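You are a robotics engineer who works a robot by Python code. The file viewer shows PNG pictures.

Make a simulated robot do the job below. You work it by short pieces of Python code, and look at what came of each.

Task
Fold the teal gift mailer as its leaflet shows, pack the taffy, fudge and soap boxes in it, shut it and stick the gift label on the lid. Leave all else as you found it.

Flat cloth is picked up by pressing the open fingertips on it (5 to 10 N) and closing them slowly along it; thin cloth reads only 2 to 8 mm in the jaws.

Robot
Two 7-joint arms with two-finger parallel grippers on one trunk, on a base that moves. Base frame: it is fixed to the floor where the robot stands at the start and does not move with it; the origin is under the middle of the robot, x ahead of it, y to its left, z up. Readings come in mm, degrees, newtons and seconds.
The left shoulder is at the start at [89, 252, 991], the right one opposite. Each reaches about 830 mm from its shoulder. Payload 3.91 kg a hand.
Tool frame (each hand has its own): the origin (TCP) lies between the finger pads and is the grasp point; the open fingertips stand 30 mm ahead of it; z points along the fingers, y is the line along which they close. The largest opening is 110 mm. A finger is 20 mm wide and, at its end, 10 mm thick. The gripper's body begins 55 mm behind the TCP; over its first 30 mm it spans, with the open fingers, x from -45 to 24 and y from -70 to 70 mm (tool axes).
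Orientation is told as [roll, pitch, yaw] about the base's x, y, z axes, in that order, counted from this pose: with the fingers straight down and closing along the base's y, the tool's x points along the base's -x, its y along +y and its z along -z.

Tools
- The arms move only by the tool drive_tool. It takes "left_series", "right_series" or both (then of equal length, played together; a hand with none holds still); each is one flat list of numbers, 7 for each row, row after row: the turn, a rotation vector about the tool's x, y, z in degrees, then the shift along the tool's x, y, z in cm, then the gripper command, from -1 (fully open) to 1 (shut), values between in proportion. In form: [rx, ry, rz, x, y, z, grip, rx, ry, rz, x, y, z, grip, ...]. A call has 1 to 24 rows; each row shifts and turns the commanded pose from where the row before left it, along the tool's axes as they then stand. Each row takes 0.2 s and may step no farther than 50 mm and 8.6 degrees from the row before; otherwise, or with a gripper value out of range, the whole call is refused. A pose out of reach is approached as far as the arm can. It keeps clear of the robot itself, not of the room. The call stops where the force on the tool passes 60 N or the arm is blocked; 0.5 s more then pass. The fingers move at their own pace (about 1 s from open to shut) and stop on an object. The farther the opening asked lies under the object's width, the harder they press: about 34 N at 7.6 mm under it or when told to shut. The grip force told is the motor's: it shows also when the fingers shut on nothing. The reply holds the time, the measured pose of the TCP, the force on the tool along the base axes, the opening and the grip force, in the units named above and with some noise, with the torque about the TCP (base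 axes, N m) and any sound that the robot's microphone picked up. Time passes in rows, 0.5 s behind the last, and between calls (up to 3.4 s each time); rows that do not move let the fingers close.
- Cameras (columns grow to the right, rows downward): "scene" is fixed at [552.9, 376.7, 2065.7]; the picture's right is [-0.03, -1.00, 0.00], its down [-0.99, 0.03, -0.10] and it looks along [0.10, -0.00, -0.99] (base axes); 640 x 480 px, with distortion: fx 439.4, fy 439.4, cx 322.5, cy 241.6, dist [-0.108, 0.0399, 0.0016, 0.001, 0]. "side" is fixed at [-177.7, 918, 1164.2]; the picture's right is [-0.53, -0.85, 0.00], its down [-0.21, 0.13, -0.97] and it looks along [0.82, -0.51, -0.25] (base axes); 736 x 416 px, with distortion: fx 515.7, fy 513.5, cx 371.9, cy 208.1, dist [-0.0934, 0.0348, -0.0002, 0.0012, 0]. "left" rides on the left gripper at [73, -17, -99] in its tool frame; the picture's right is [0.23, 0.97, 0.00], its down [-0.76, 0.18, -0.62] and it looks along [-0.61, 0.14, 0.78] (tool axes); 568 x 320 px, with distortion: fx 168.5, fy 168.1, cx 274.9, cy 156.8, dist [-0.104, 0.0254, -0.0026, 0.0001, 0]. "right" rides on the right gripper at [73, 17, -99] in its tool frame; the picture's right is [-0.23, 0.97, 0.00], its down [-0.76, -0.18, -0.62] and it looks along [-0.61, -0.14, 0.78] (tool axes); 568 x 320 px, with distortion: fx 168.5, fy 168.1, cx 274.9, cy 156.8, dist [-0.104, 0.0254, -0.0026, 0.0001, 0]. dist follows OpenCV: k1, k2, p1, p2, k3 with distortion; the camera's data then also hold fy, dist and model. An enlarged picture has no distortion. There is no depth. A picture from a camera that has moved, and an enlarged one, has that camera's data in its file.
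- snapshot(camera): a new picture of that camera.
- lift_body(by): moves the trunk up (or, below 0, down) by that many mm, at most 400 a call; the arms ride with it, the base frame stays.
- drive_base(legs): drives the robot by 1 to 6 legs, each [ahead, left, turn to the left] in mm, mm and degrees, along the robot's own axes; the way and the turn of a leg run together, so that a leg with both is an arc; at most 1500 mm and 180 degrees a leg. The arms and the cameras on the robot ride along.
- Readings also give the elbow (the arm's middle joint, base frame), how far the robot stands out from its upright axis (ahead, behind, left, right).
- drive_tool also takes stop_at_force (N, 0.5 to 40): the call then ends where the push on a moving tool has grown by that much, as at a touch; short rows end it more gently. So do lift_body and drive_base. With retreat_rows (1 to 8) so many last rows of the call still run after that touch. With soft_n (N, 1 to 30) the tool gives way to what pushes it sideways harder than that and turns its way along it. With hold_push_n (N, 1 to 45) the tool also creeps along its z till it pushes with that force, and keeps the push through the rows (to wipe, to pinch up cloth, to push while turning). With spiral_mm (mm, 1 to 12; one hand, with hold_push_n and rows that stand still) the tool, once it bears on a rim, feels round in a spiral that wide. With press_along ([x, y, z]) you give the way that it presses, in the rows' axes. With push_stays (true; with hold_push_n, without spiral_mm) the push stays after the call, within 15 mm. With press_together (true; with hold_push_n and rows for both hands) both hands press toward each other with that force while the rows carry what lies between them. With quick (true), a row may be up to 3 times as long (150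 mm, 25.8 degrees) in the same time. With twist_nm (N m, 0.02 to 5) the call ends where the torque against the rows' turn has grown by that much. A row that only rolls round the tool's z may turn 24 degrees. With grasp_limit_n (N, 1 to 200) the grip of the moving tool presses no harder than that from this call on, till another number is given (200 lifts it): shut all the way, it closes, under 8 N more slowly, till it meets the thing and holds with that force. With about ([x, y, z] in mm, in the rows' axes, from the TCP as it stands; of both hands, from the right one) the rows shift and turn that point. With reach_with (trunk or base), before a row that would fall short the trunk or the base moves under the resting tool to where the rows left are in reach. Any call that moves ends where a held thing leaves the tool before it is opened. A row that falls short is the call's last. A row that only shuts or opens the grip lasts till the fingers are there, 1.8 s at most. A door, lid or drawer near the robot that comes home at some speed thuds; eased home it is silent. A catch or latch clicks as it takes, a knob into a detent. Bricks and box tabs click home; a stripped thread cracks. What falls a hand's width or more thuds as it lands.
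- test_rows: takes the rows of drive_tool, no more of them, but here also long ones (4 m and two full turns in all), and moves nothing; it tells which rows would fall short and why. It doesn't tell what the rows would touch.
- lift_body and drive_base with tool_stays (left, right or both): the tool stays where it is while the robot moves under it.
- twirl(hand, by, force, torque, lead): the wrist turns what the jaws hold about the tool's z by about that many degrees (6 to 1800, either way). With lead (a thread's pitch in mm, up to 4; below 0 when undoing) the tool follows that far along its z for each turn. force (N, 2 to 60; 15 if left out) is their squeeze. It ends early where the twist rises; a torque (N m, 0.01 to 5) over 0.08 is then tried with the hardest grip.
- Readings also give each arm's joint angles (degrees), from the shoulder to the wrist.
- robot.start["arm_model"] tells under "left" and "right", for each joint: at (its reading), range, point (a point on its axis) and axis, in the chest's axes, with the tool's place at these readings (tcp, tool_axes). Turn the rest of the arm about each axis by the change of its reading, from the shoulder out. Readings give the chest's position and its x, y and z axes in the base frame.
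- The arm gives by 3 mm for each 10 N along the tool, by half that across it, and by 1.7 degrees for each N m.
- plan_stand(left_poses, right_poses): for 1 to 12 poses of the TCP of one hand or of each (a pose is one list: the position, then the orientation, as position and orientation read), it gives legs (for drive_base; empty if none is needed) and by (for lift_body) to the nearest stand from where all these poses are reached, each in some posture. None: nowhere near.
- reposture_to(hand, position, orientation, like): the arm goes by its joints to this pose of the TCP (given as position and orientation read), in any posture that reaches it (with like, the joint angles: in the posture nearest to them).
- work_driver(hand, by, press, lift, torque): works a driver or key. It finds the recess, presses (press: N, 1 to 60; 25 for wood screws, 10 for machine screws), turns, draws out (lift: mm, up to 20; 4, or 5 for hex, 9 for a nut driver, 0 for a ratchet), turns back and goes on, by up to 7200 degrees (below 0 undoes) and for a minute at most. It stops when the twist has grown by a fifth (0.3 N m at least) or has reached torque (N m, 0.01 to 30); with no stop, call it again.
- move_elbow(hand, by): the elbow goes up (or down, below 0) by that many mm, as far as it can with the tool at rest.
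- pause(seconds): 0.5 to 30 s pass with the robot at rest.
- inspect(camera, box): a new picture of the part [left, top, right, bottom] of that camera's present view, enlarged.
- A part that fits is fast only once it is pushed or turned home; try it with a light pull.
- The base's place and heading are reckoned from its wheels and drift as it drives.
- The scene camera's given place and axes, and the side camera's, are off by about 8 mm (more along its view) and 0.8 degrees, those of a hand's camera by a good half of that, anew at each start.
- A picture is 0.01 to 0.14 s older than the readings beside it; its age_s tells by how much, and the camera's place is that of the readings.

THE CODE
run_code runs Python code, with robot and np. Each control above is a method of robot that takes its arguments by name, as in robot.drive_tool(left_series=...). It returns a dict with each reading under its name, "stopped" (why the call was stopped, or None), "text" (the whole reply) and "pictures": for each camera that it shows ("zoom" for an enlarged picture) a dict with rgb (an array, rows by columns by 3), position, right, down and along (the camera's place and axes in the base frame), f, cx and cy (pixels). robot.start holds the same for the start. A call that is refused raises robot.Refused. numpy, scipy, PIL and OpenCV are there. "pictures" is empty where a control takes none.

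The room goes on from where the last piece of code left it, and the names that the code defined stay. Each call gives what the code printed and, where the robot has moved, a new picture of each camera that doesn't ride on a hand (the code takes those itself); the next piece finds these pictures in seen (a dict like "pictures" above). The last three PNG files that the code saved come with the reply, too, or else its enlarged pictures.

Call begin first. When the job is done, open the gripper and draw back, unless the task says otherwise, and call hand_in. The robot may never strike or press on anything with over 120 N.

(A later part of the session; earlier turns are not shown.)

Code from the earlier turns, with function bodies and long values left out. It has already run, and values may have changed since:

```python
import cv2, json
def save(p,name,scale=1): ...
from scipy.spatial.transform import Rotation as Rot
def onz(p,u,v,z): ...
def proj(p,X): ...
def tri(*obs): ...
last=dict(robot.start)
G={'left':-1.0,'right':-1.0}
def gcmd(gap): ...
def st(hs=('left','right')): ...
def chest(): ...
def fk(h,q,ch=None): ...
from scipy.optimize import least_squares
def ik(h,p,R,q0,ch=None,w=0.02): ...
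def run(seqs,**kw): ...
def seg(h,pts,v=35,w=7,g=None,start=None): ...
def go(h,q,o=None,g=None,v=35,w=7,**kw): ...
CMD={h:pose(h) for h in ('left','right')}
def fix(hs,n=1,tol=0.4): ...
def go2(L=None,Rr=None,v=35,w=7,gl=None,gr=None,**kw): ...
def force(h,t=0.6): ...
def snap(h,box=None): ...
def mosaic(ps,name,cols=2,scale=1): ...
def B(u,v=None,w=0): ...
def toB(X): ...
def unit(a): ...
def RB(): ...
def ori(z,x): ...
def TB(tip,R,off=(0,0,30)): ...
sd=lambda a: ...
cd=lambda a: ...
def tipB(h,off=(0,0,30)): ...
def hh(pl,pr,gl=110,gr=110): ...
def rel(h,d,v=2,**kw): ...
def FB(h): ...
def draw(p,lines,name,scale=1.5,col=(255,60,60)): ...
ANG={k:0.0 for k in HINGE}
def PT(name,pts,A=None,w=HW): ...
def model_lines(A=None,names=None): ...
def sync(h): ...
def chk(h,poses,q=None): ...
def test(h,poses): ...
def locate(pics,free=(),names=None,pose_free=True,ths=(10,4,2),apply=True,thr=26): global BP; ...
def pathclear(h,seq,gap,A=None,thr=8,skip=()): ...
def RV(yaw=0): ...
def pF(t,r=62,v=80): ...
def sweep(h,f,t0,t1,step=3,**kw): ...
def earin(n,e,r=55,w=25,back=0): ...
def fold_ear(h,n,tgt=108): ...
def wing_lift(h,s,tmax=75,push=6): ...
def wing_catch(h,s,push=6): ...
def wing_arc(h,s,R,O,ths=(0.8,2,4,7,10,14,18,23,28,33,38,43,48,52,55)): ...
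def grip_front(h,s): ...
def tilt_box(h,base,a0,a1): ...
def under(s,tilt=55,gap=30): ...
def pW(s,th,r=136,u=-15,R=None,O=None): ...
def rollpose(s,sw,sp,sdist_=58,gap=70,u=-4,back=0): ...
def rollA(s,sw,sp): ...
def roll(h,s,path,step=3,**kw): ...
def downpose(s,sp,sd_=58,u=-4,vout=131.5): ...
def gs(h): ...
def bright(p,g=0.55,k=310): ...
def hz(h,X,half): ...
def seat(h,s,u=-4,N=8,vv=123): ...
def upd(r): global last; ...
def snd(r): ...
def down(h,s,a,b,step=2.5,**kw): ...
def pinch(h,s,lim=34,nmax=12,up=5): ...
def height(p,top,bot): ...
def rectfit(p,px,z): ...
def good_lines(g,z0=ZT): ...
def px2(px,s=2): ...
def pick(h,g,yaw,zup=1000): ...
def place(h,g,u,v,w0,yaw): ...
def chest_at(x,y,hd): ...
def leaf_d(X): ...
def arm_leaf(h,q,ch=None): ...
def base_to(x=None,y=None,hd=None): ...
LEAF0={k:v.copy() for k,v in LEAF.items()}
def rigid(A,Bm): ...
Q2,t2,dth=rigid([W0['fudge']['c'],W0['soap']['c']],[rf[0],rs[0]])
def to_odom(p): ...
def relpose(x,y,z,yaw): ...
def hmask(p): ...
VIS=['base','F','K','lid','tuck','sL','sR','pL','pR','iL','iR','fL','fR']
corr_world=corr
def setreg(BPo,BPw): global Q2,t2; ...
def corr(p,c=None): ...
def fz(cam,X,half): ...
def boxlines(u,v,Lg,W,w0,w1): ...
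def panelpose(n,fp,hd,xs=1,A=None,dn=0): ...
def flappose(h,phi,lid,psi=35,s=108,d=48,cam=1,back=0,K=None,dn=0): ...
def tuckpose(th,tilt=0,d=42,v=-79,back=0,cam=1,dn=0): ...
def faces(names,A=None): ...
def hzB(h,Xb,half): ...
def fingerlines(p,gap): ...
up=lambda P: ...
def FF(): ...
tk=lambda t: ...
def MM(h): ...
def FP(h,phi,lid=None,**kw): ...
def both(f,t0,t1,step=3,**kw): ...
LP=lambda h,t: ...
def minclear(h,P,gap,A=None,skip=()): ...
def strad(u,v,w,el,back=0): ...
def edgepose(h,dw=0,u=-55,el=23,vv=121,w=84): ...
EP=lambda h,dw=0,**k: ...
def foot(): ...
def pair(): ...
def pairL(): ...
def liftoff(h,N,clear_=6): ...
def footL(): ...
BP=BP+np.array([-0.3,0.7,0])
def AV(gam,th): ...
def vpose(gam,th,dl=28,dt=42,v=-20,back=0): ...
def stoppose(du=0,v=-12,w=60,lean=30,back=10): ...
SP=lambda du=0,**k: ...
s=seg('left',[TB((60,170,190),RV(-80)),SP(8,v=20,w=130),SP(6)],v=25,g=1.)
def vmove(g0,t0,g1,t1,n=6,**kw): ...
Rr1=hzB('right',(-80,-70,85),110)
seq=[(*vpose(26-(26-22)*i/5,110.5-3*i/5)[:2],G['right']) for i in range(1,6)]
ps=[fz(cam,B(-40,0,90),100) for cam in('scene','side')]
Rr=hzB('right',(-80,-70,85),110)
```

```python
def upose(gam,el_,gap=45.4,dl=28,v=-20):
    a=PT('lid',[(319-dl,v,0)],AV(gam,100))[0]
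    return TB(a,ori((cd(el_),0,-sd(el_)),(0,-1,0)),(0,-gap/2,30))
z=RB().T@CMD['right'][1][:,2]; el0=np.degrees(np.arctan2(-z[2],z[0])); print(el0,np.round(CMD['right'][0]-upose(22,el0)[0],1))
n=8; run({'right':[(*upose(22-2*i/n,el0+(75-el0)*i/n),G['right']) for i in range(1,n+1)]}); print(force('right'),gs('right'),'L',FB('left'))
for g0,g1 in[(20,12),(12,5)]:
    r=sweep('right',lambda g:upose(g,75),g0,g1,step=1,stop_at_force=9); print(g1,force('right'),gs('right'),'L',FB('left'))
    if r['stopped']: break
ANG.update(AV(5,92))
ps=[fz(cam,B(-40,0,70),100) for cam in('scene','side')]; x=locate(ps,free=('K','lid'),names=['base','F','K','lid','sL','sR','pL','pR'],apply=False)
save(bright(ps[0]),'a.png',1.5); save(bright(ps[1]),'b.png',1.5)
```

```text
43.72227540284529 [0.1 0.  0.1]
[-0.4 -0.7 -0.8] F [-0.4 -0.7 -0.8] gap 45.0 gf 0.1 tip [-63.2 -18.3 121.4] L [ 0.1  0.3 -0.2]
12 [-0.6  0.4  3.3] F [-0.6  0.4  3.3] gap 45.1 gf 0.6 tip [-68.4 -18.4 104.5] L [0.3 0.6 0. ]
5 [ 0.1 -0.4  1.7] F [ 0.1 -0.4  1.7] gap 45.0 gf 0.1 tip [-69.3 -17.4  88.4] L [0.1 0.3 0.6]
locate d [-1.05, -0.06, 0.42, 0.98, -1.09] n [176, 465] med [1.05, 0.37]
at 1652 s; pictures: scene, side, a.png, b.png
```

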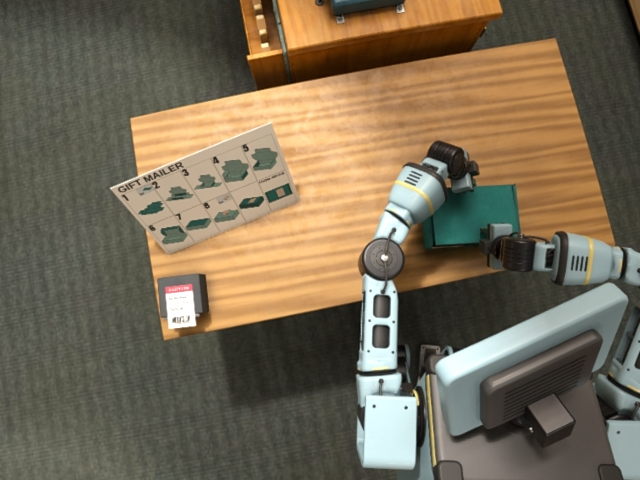

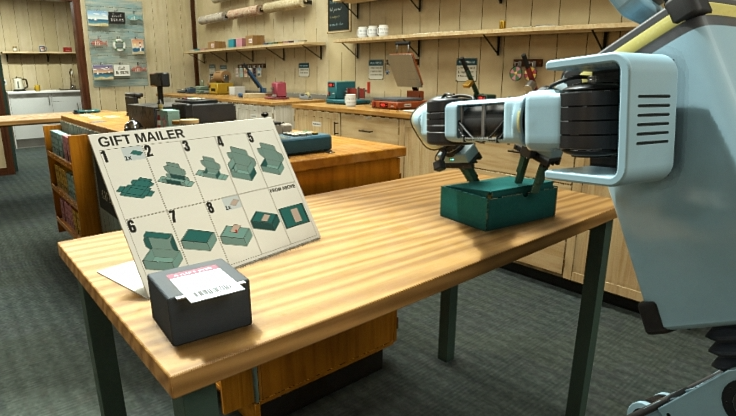

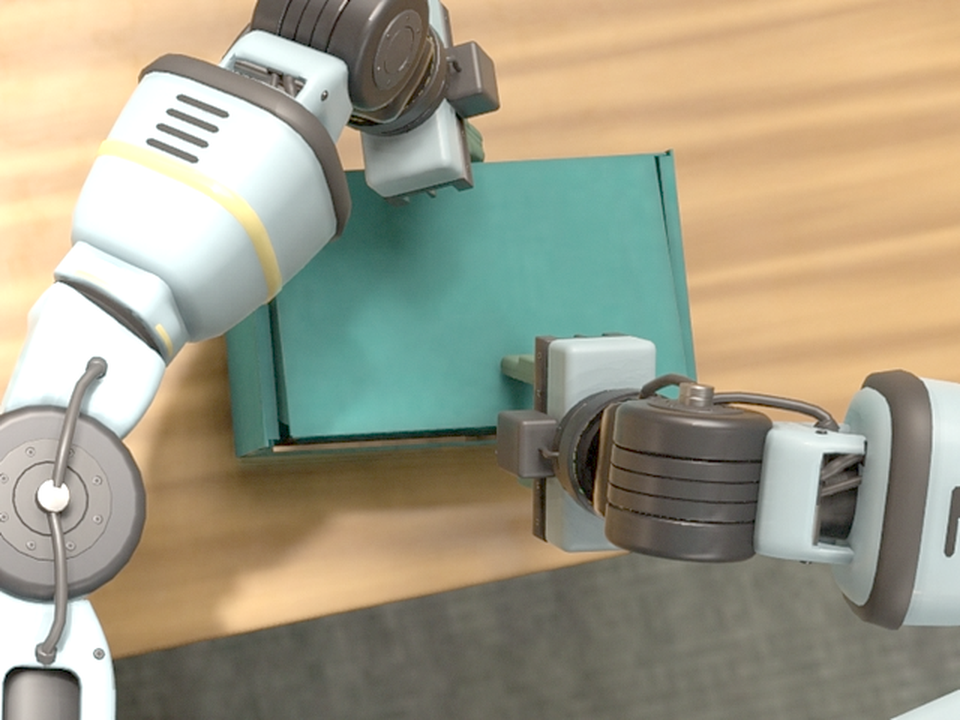

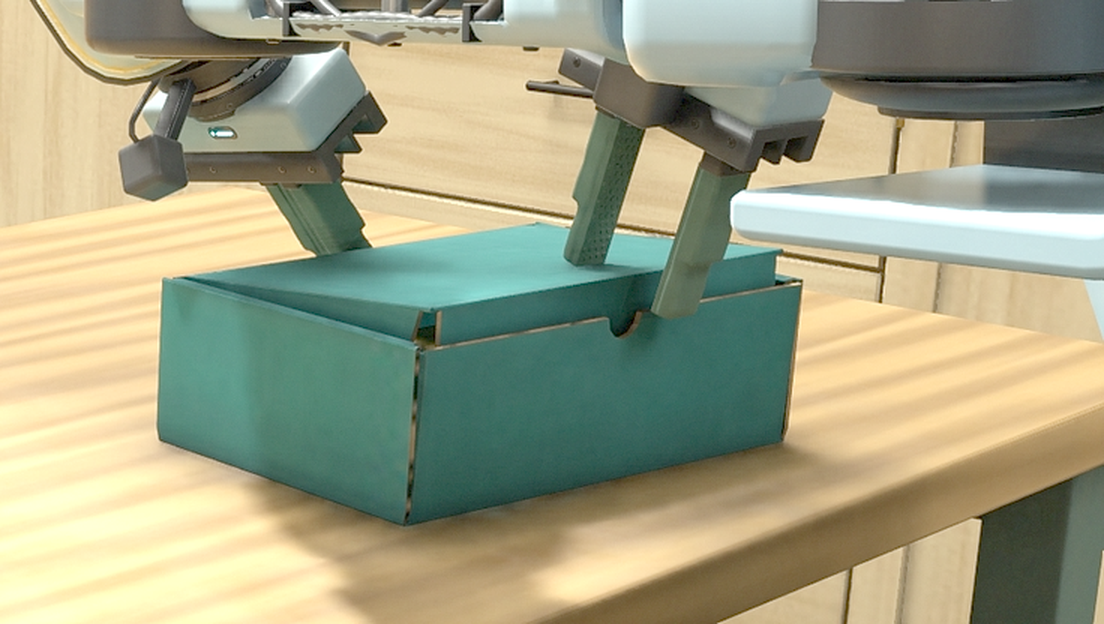

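```python
run({'right':[(*upose(5,75,gap=45.4+(62-45.4)*i/3),gcmd(62)) for i in range(1,4)]}); print(gs('right'))
for g0,g1 in[(5,1),(1,-1),(-1,-2.5),(-2.5,-4)]:
    r=sweep('right',lambda g:upose(g,75,gap=62),g0,g1,step=0.5,stop_at_force=6); F=force('right'); print(g1,F,np.round(tipB('right',(0,-31,30)),1),'L',FB('left'))
    if r['stopped'] or F[2]>6: break
ps=[fz(cam,B(-40,0,70),100) for cam in('scene','side')]
save(bright(ps[0]),'a.png',1.5); save(bright(ps[1]),'b.png',1.5)
```

```text
F [ 0.8 -0.   0.7] gap 62.2 gf 0.5 tip [-77.1 -18.6  87.1]
1 [ 1.2  0.6 -0.1] [-49.4 -18.5  85.5] L [-0.4  0.1 -0.9]
-1 [-0.4  0.3  1.7] [-49.5 -19.   80.8] L [-0.4  0.1  1.2]
-2.5 [-0.3 -0.4  1.7] [-48.7 -16.7  78.2] L [ 0.1 -0.5  0.3]
NOTE {'stopped in row 4 (right hand)': "the force on the tool changed by as much as was asked; the commanded pose now lies on the row's line, as far along as the tool got"}
STOPPED: stopped in row 4 (right hand): the force on the tool changed by as much as was asked; the commanded pose now lies on the row's line, as far along as the tool got
-4 [0.3 1.2 2.1] [-48.8 -16.7  78.2] L [0.2 0.1 1. ]
at 1661 s; pictures: scene, side, a.png, b.png
```

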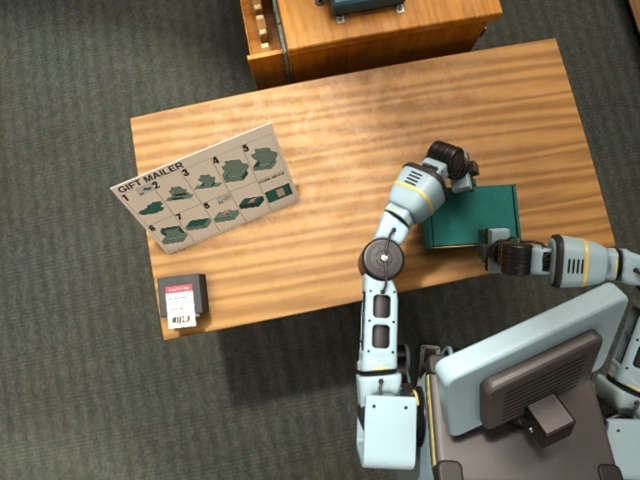

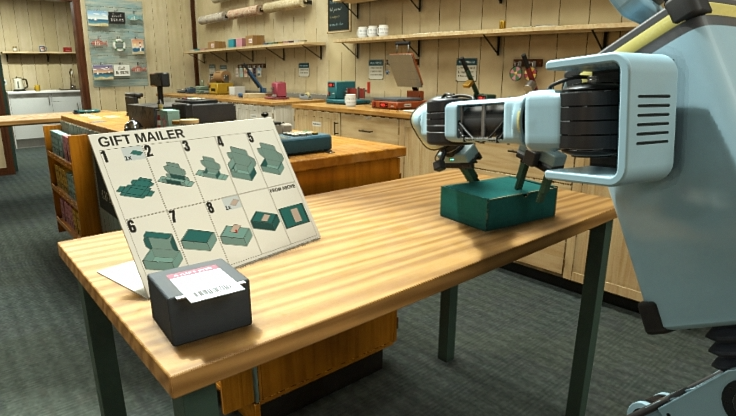

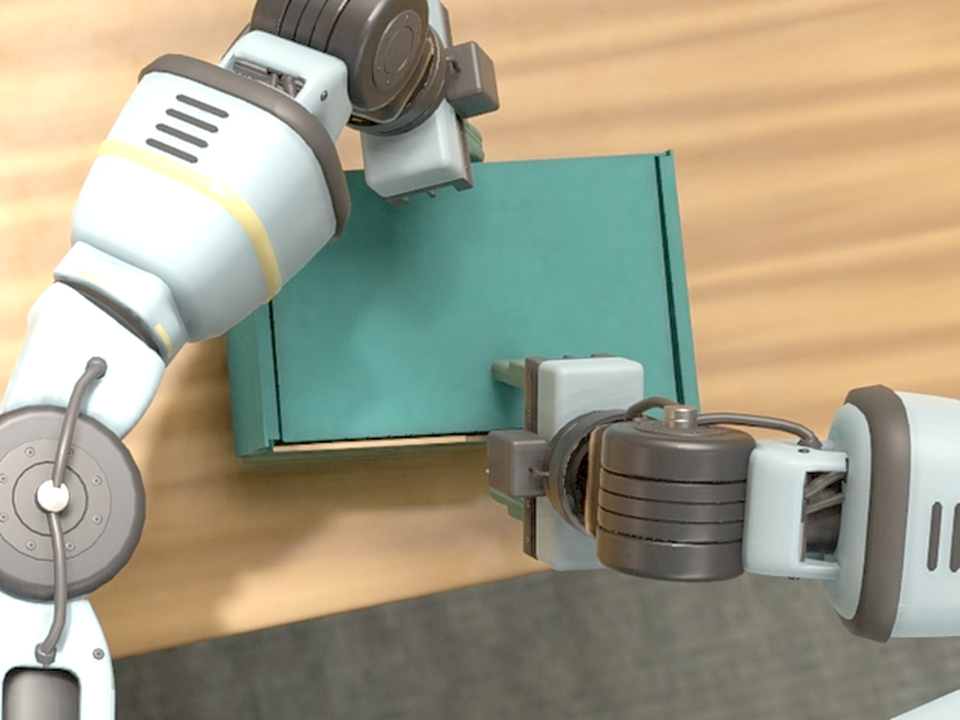

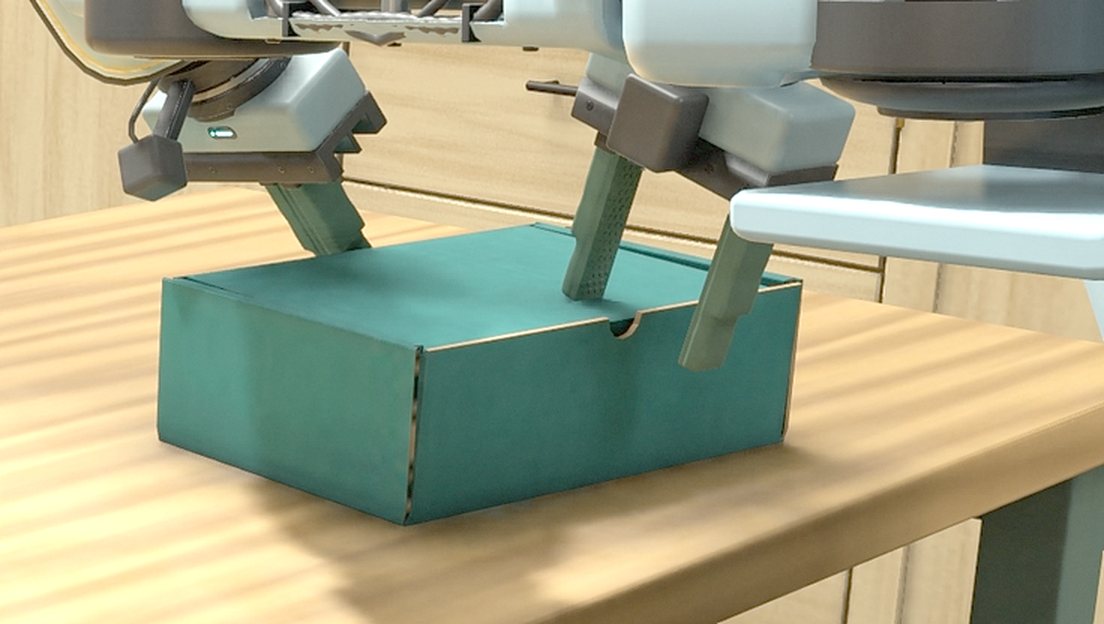

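```python
rel('right',(0,0,-1),v=1); upd(robot.pause(seconds=30)); print(gs('right'))
rel('right',(0,0,14),v=2); sync('right'); rel('right',(0,0,45),v=15)
go('left',*SP(10),v=4); go('left',*SP(12,v=20,w=130),v=20)
ANG.update(AV(0,91))
go2([TB((60,170,190),RV(-80)),TB((-20,235,170),RV(-35))],[TB((-40,-140,170),RV(70)),TB((-20,-235,170),RV(35))],v=25)
upd(robot.pause(seconds=10))
ps=[fz(cam,B(0,0,50),90) for cam in('scene','side')]
save(bright(ps[0]),'a.png',1.5); save(bright(ps[1]),'b.png',1.5)
OUT=['base','F','K','lid','sL','sR','pL','pR']
x=locate(ps,free=('K','lid'),names=OUT,apply=False)
```

```text
F [-0.8  0.6  4. ] gap 62.3 gf 0.2 tip [-78.7 -16.8  69.9]
locate d [-0.98, -0.19, -0.05, 0.07, 0.4] n [277, 529] med [0.64, 0.22]
at 1710 s; pictures: scene, side, a.png, b.png
```

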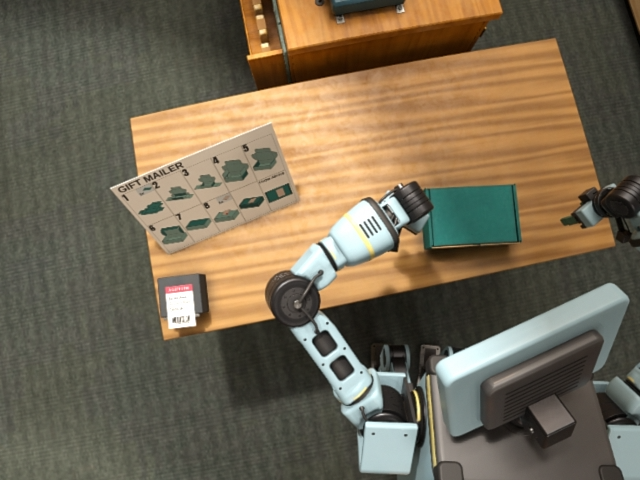

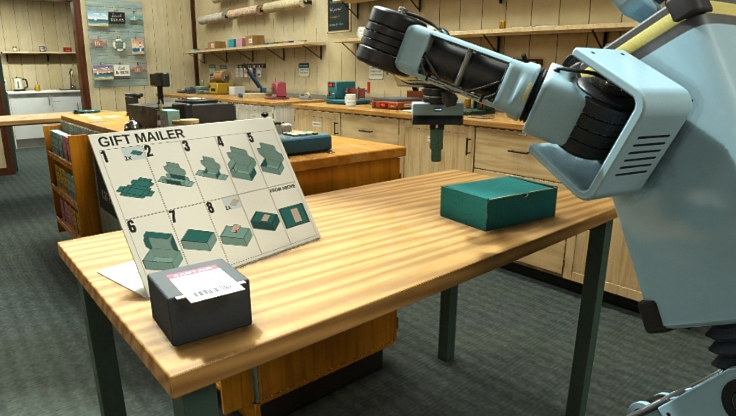

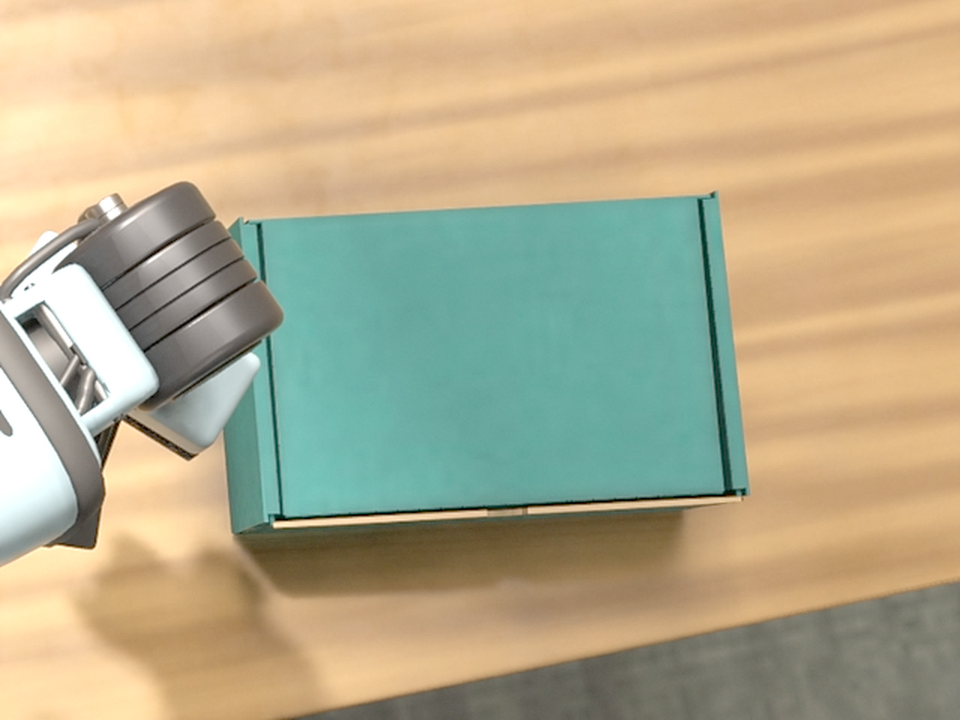

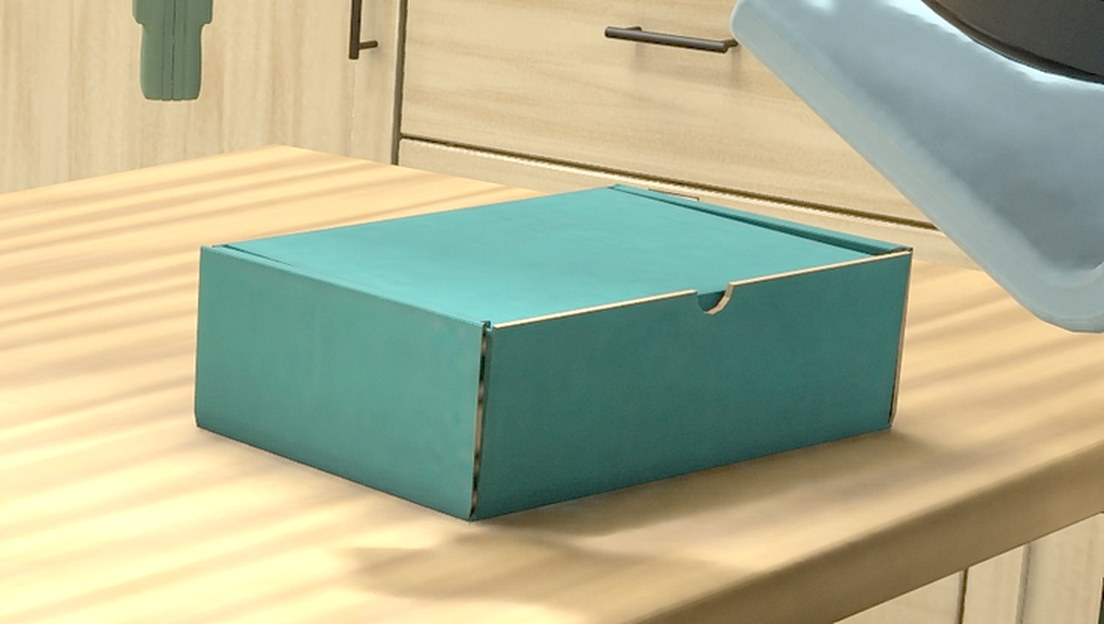

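```python
a=snap('side',[190,170,330,260]); save(a,'a.png',1.6)
b=snap('side',[135,245,275,350]); save(b,'b.png',1.6)
c=snap('scene',[135,260,235,340]); save(c,'c.png',1.6)
print(a['rgb'].shape,b['rgb'].shape,c['rgb'].shape)
```

```text
(416, 736, 3) (416, 736, 3) (480, 640, 3)
at 1710 s; pictures: a.png, b.png, c.png
```

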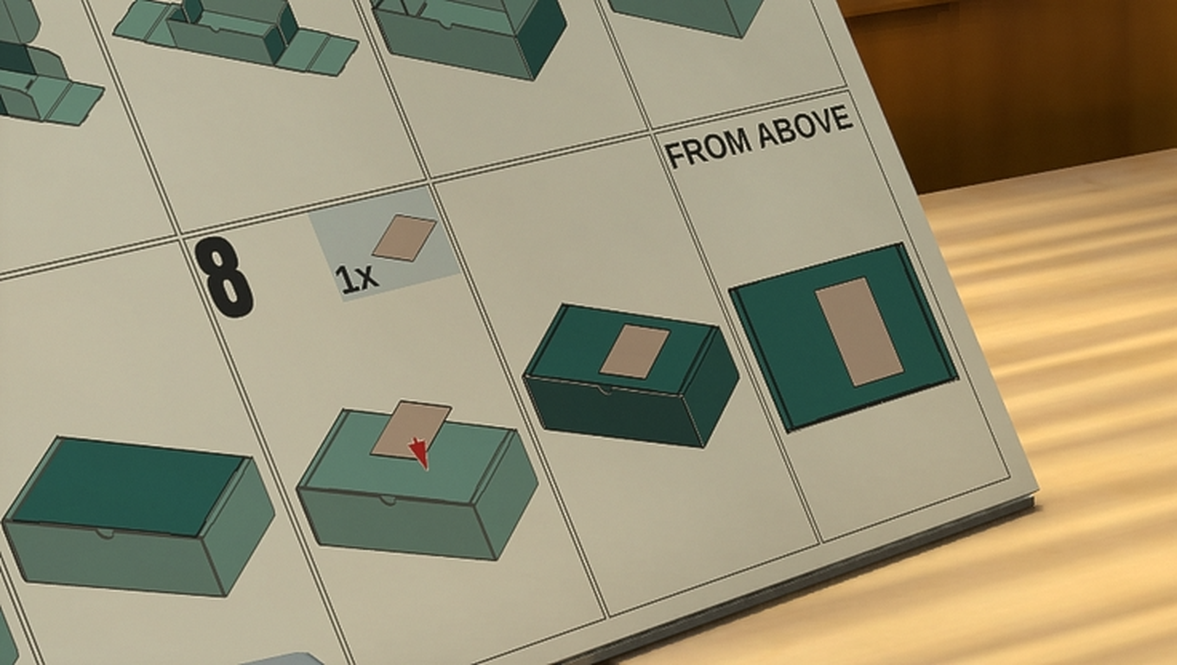

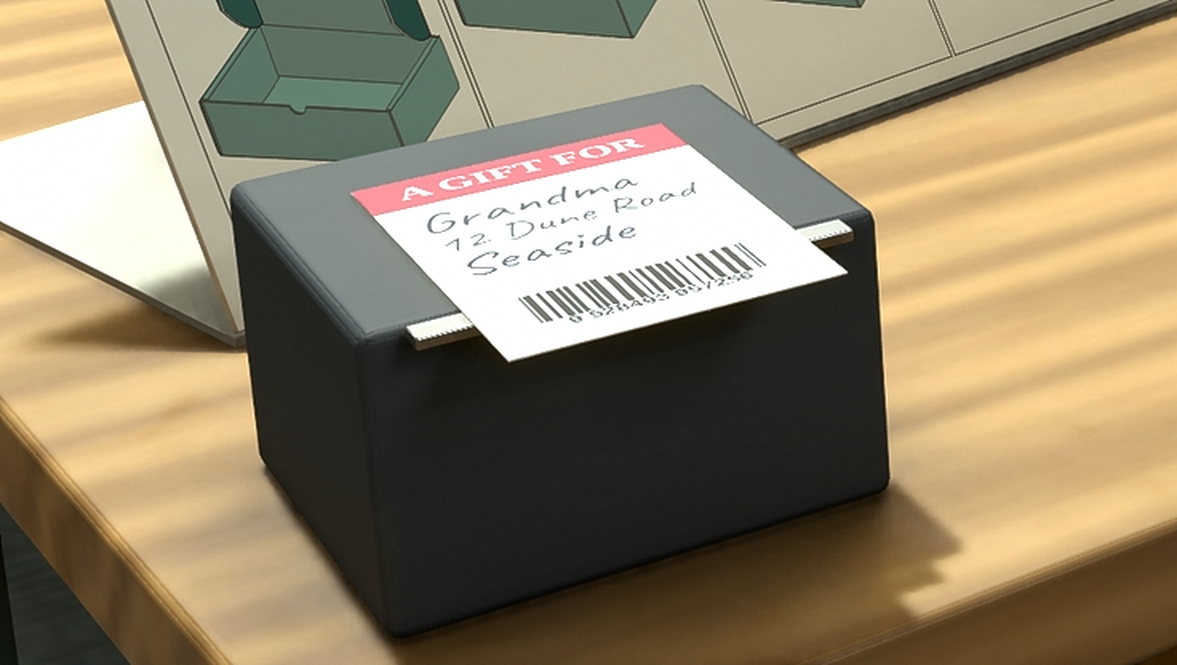

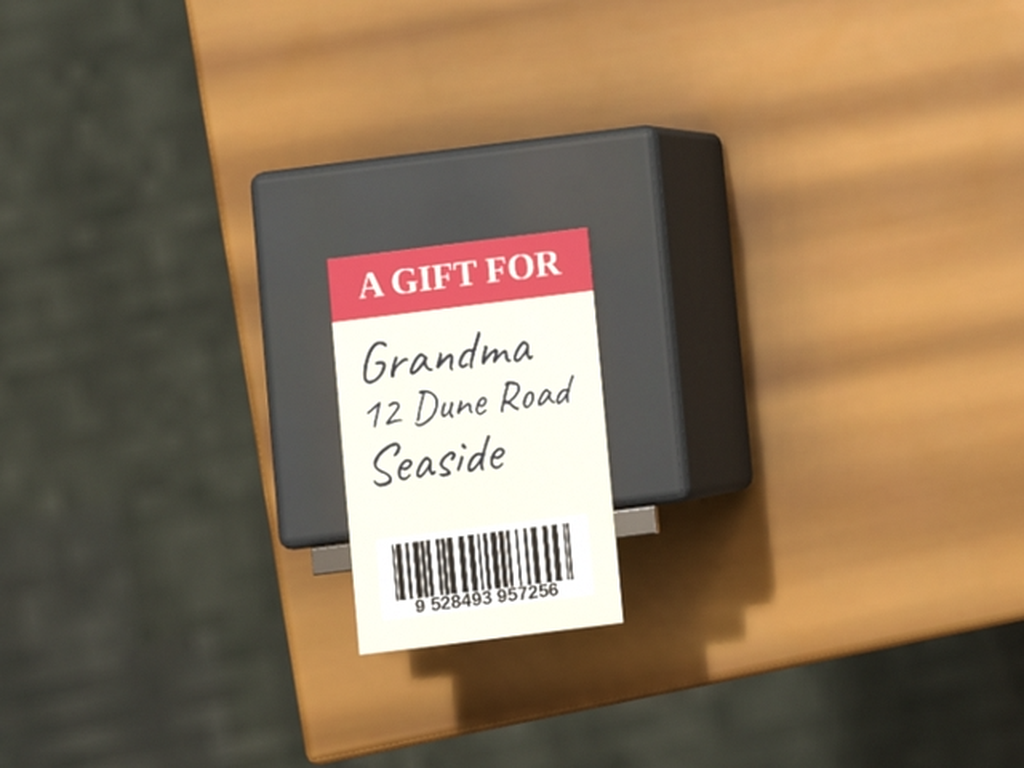

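```python
Hh=cv2.getPerspectiveTransform(np.float32([(729,289),(903,241),(960,379),(787,433)]),np.float32([(83,130),(83,-130),(-83,-130),(-83,130)]))
lab=cv2.perspectiveTransform(np.float32([[(815,290),(866,278),(904,371),(854,386)]]),Hh)[0]; print(np.round(lab,1),lab.mean(0))
qs,qc=corr_world(b),corr_world(c)
LW=[]
for ps_,pc in zip([(351,192),(662,124),(848,272),(510,362)],[(327,258),(587,227),(624,622),(359,655)]):
    X,e=tri((qs,*px2([ps_],1.6)[0]),(qc,*px2([pc],1.6)[0])); LW.append(X); print(np.round(X,1),e)
LW=np.array(LW); print([round(float(np.linalg.norm(LW[i]-LW[(i+1)%4])),1) for i in range(4)])
for ps_,pc in [((417,343),(314,574)),((853,234),(657,531)),((360,338),(283,546)),((872,208),(686,498))]:
    X,e=tri((qs,*px2([ps_],1.6)[0]),(qc,*px2([pc],1.6)[0])); print('disp',np.round(X,1),e)
print(last['robot x, y, heading'],Q2,t2,last['trunk travel left (down, up)'],last['stands out'])
print(LEAF0)
```

```text
[[ 56.7  17.6]
 [ 54.2 -57.9]
 [-56.3 -57.7]
 [-56.   17.7]] [ -0.3 -20.1]
[565.1 805.1 874.4] [0.2, 0.2]
[572.1 729.6 874.4] [0.0, 0.0]
[458.9 718.4 874.5] [0.1, 0.1]
[451.4 794.2 874.1] [0.1, 0.1]
[75.7, 113.7, 76.1, 114.2]
disp [474.6 808.2 872.5] [0.1, 0.1]
disp [484.3 709.4 872.4] [0.2, 0.2]
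disp [482.9 817.8 872.5] [0.6, 0.6]
disp [493.7 701.1 873.7] [0.3, 0.3]
[184.8, -13.6, -4.6] [[ 1.  0.]
 [-0.  1.]] [ -3.6 -10.2] [-368.0, 146.0] [615.0, 301.0, 528.0, 527.0]
{'TL': array([ 802.2,  875.7, 1064.3]), 'TR': array([ 950.5,  485.6, 1062.1]), 'BR': array([808.5, 433. , 801.3]), 'BL': array([660.2, 823.1, 803.4])}
at 1710 s; pictures: none, as the robot has not moved
```

```python
BP=BP+np.array([-0.8,0,0.]); ANG['lid']=180-ANG['K']+1
M=np.eye(3); M[:2,:2]=Q2
LO=LW@M.T+np.r_[t2,0]; print(np.round(LO,1))
def labframe(X):
    c=X.mean(0); d=unit((X[0]+X[1]-X[2]-X[3])*[1,1,0]); return c,np.stack([d,np.cross([0,0,1],d),[0,0,1]],1)
YAW=-25; OV=16
def labgrip(c,Rl,back=0,yaw=None):
    yaw=YAW if yaw is None else yaw
    z=Rl@np.array([cd(yaw),sd(yaw),0]); x=Rl@np.array([-sd(yaw),cd(yaw),0]); R=np.stack([x,np.cross(z,x),z],1)
    tip=c+Rl@np.array([-57+OV,0,0])-z*back
    return tip-z*30,R
c0,C0=chest(); rx,ry,rh=last['robot x, y, heading']
cl,Rl=labframe(LO); P=labgrip(cl,Rl); Pb=labgrip(cl,Rl,back=60); print(np.round(P[0]))
for bx,by in[(-60,450),(-100,450),(-100,520),(-140,450),(-140,520)]:
    ch=(c0+[bx-rx,by-ry,0],C0); o=[]
    for T in(P,Pb):
        q,e=ik('left',*T,np.array([110,28,-118,130,-12,-105,25.]),ch); o+=[np.round(q),round(e,1)]
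    print(bx,by,*o,np.round(fk('left',q,ch)[2][3]))
def labplace(pitch=8,dw=0,du=0,dv=0,lift=0):
    Rl_=RB()@Rot.from_euler('y',pitch,degrees=True).as_matrix()
    far=B(57+du,-20+dv,81+dw); return far-Rl_[:,0]*57,Rl_
T=labgrip(*labplace())
Rp=ori((0.25,sd(40),-cd(40)),(0,-1,0)); Pp=TB((42,-20,82),Rp)
for bx,by in[(185,-14),(150,-100),(130,-150),(150,-150),(110,-100)]:
    ch=(c0+[bx-rx,by-ry,0],C0)
    q,e=ik('left',*T,np.array([110,28,-118,130,-12,-105,25.]),ch); q2,e2=ik('right',*Pp,np.array([113,30,-93,80,114,-58,-49.]),ch)
    print(bx,by,np.round(q),round(e,1),'|',np.round(q2),round(e2,1))
print(hh(T,Pp,0,0))
```

```text
[[570.7 788.2 874.4]
 [576.9 712.7 874.4]
 [463.6 702.8 874.5]
 [456.9 778.7 874.1]]
[448. 752. 874.]
-60 450 [ 115.   78. -135.  124.  -68.  -55.   49.] 0.0 [ 103.   89. -128.  130.  -77.  -53.   50.] 0.0 [  81. 1028. 1079.]
-100 450 [ 120.   72. -138.  118.  -65.  -55.   53.] 0.0 [ 110.   84. -130.  125.  -73.  -52.   52.] 0.0 [  70. 1022. 1077.]
-100 520 [ 121.   59. -141.  121.  -53.  -66.   46.] 0.0 [ 119.   69. -143.  129.  -61.  -67.   42.] 0.0 [ 152. 1060. 1080.]
-140 450 [ 124.   66. -141.  111.  -62.  -55.   58.] 0.0 [ 116.   78. -134.  119.  -70.  -51.   55.] 0.0 [  62. 1012. 1080.]
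-140 520 [ 121.   56. -138.  114.  -51.  -62.   49.] 0.0 [ 121.   65. -142.  123.  -57.  -64.   46.] 0.0 [ 132. 1048. 1086.]
185 -14 [ 111.   14. -118.  120.  -16.  -90.   24.] 0.0 | [114.  33. -92.  89. 103. -46. -54.] 0.0
150 -100 [ 115.   29. -123.  125.  -21.  -80.   28.] 0.0 | [114.  17. -93.  74. 104. -45. -53.] 0.0
130 -150 [ 118.   38. -126.  125.  -26.  -72.   31.] 0.0 | [114.   7. -93.  62. 106. -46. -56.] 0.0
150 -150 [ 117.   38. -127.  128.  -26.  -76.   30.] 0.0 | [115.  10. -94.  69. 102. -44. -50.] 0.0
110 -100 [ 116.   30. -122.  118.  -20.  -73.   30.] 0.0 | [113.  11. -90.  59. 109. -49. -64.] 0.0
49.899145174437066
at 1710 s; pictures: none, as the robot has not moved
```

```python
BP_keep=BP.copy(); BPW=BP.copy(); BPW[:2]=Q2.T@(BP[:2]-t2); BPW[2]=BP[2]-np.degrees(np.arctan2(Q2[1,0],Q2[0,0])); print(BPW)
run({'right':[(*CMD['right'],1.)]*2,'left':[(*CMD['left'],gcmd(30))]*2})
base_to(-105,-14); base_to(-105,510); st()
L=snap('left'); save(L,'a.png',1.8)
```

```text
[742.8 -51.8   1.7]
None [-104.9, -12.9, -4.3]
None [-110.7, 518.0, -3.7]
left p [ 418.9  702.  1000.2] o [ -0.6  -0.1 -33.2] F [ 0.2 -1.2 -0.5] gap 29.9 gf 0.0 J [ 146   42 -112  100  109  -83   24]
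right p [ 431.6  230.1 1001.2] o [-0.2 -0.3 37. ] F [-0.2  0.8 -0.2] gap 0.0 gf 24.1 J [ 141   41 -108   90  106  -87    5]
at 1719 s; pictures: scene, side, a.png
```

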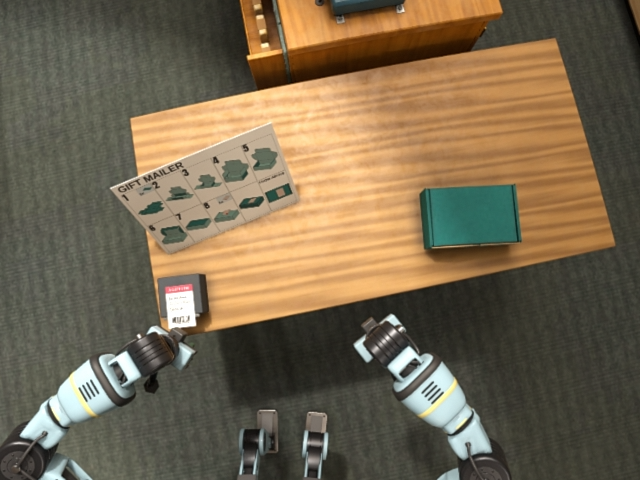

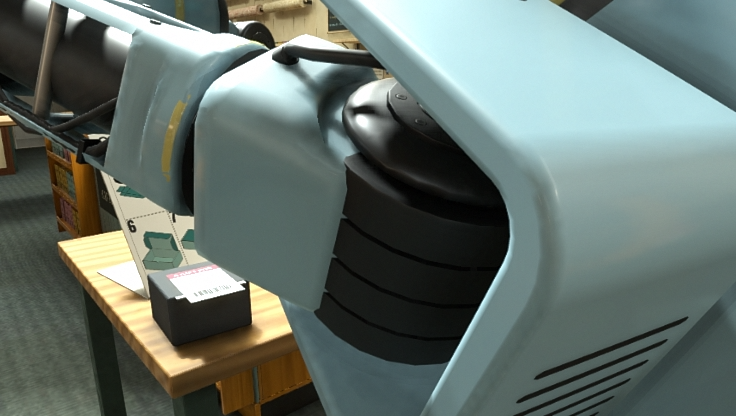

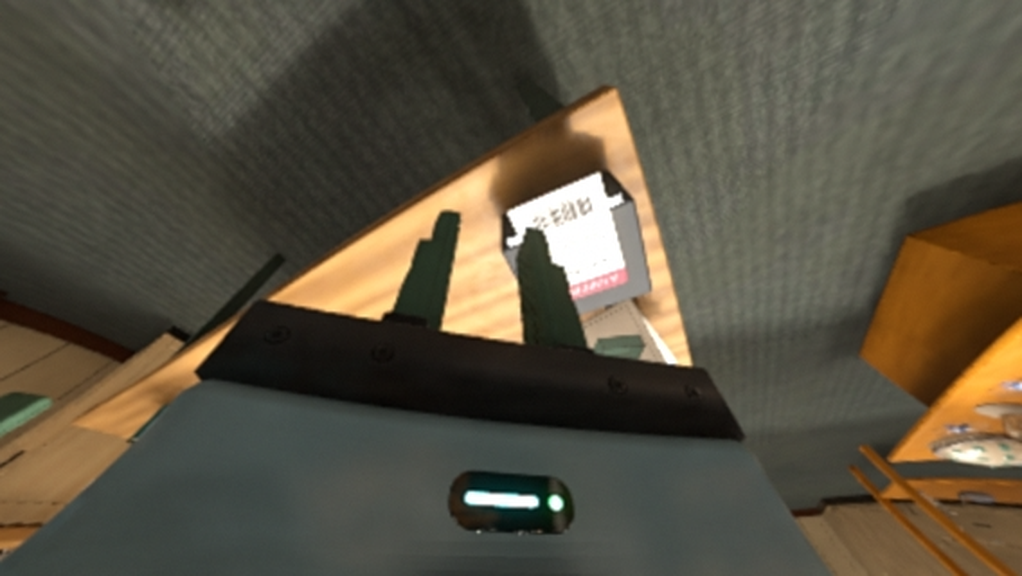

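```python
go('left',[450,755,975],[0,0,-40],g=-1); fix('left'); upd(robot.pause(seconds=0.6))
L1=hz('left',cl,75); save(L1,'a.png',2)
print(np.round((proj(corr(L1),LO)+.5)*2))
```

```text
[[848. 437.]
 [537. 565.]
 [234. 197.]
 [599. -19.]]
at 1721 s; pictures: scene, side, a.png
```

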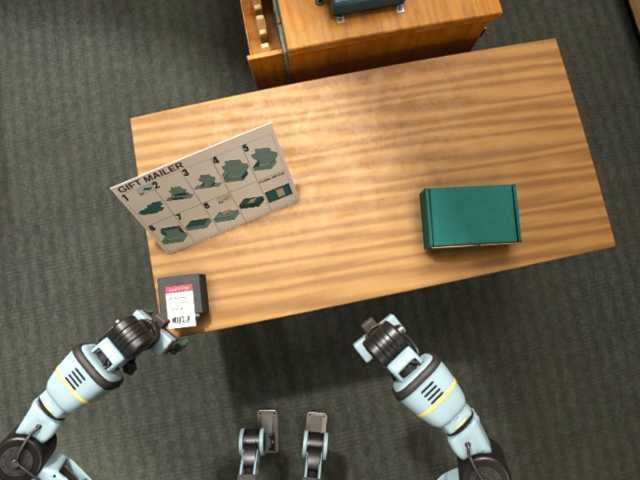

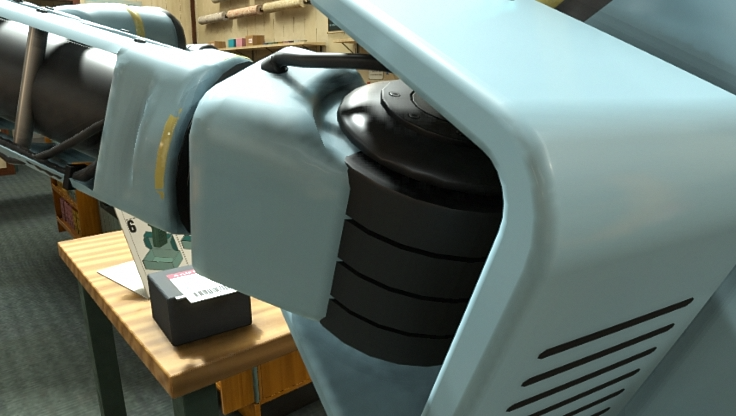

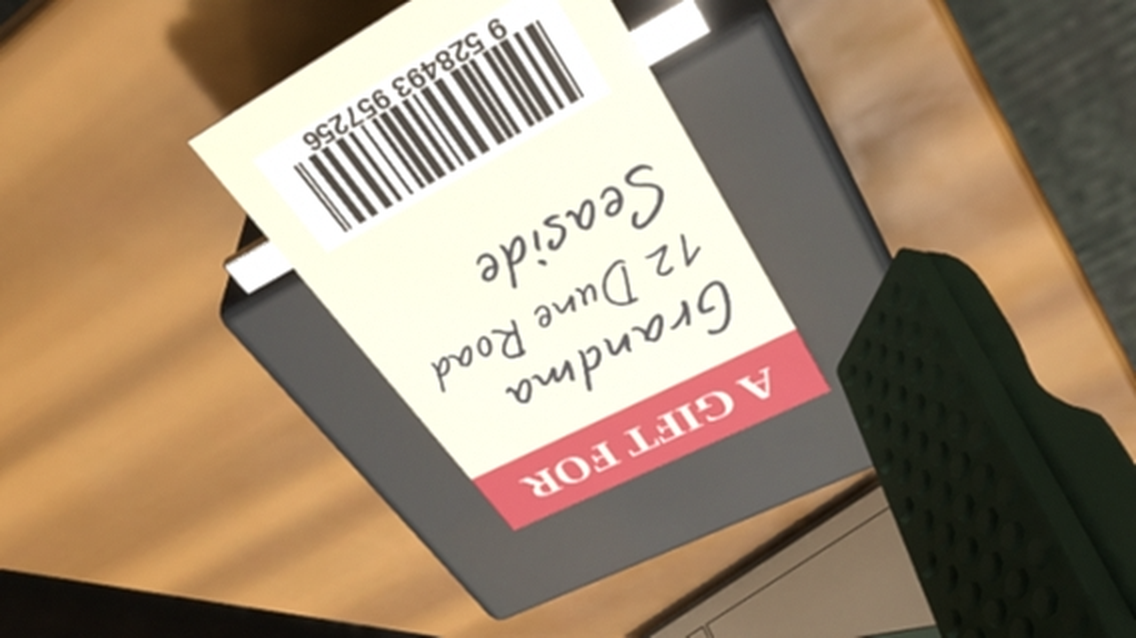

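```python
LM=np.array([(57,38,0),(57,-38,0),(-57,-38,0),(-57,38,0.)])
def fitlab(obs,c0_,a0,free_z=True):
    def f(x):
        Rl_=Rot.from_euler('z',x[3],degrees=True).as_matrix(); X=LM@Rl_.T+x[:3]
        r=[(proj(q,X[i])[0]-np.array(px)) for q,i,px in obs]
        return np.r_[np.concatenate(r),(x[2]-c0_[2])*(0.05 if free_z else 50)]
    s=least_squares(f,np.r_[c0_,a0]); print('fit',np.round(s.x,1),np.round(s.fun,1)); return s.x[:3],Rot.from_euler('z',s.x[3],degrees=True).as_matrix()
q1=corr(L1); obs=[(q1,i,px2([p_],2)[0]) for i,p_ in[(0,(831,391)),(1,(515,530)),(2,(188,142))]]
fitlab(obs,cl,5); cl,Rl=fitlab(obs,cl,5,False)
for p_ in[(224,265),(692,0)]: print('bar',np.round(Rl.T@(onz(q1,*px2([p_],2)[0],873.5)-cl),1))
Pb=labgrip(cl,Rl,back=55); P=labgrip(cl,Rl)
def pitched(P,a,d):
    R=Rot.from_rotvec(P[1][:,0]*a,degrees=True).as_matrix()@P[1]; return (P[0]+np.array(d,float),R)
W1=pitched(Pb,65,(0,0,80)); W2=pitched(Pb,30,(0,0,35))
print(np.round(W1[1][:,2],2))
s=seg('left',[W1,W2,Pb],v=20,w=6,g=gcmd(24)); chk('left',s[::3]+[Pb,P]); test('left',[W1,W2,Pb,P])
```

```text
fit [503.5 745.3 875.1   5.6] [ 0.1 -0.2 -0.2  0.2  0.1  0.   0. ]
fit [503.9 745.1 874.3   5.7] [-0.5 -0.5 -0.2 -0.2  0.6  0.3  0. ]
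bar [-33.2 -49.6  -0.8]
bar [-32.   49.6  -0.8]
[ 0.4 -0.1 -0.9]
left [445. 756. 973.] [ 142.   47. -112.   97.  103.  -82.    5.] 0.0 elbow [ 221.  972. 1192.]
left [429. 759. 969.] [ 143.   51. -112.  106.   96.  -79.   -5.] 0.0 elbow [ 204.  991. 1189.]
left [414. 763. 964.] [ 143.   56. -113.  115.   89.  -75.  -16.] 0.0 elbow [ 185. 1012. 1182.]
left [398. 766. 959.] [ 144.   61. -113.  122.   83.  -71.  -28.] 0.0 elbow [ 163. 1032. 1172.]
left [383. 769. 954.] [ 144.   67. -114.  128.   78.  -65.  -42.] 0.0 elbow [ 137. 1051. 1159.]
left [383. 769. 932.] [ 136.   75. -116.  136.   49.  -54.  -30.] 0.0 elbow [ 104. 1071. 1126.]
left [383. 769. 909.] [ 122.   79. -116.  139.    8.  -45.   -8.] 0.0 elbow [  83. 1080. 1097.]
left [383. 769. 888.] [ 107.   77. -117.  135.  -38.  -49.   23.] 0.0 elbow [  88. 1076. 1071.]
left [383. 769. 874.] [  99.   72. -119.  128.  -61.  -59.   37.] 0.0 elbow [ 105. 1066. 1050.]
left [435. 751. 874.] [ 101.   65. -116.  121.  -55.  -57.   37.] 0.0 elbow [ 143. 1046. 1044.]
every row is in reach
at 1721 s; pictures: scene, side
```

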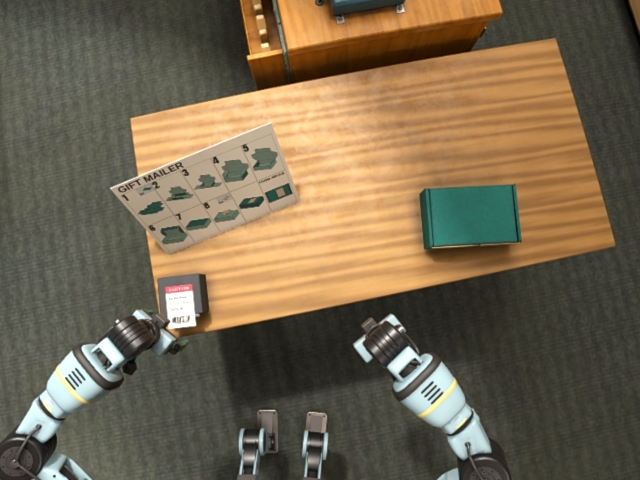

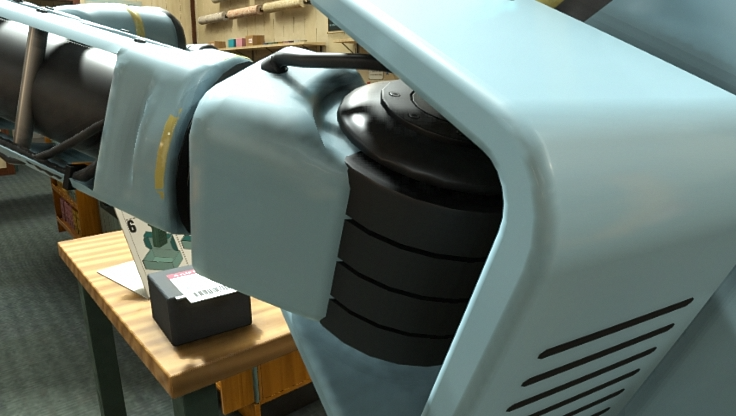

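```python
run({'left':s}); fix('left'); go('left',*labgrip(cl,Rl,back=25),v=8); fix('left'); st(['left'])
def wlines(Ls): return [[toB(x) for x in L_] for L_ in Ls]
Z=hz('left',cl+Rl@[-50,0,0],75); X=LM@Rl.T+cl
draw(bright(Z),wlines([X[[0,1,2,3,0]]])+fingerlines(Z,24),'a.png',2)
c=snap('scene',[135,275,235,355]); save(c,'c.png',1.4)
```

```text
left p [410.  758.3 875.4] o [  89.9    0.  -109.5] F [ 0.3 -0.6  0. ] gap 24.2 gf 0.0 J [ 100   69 -116  125  -56  -58   36]
at 1729 s; pictures: scene, side, a.png, c.png
```

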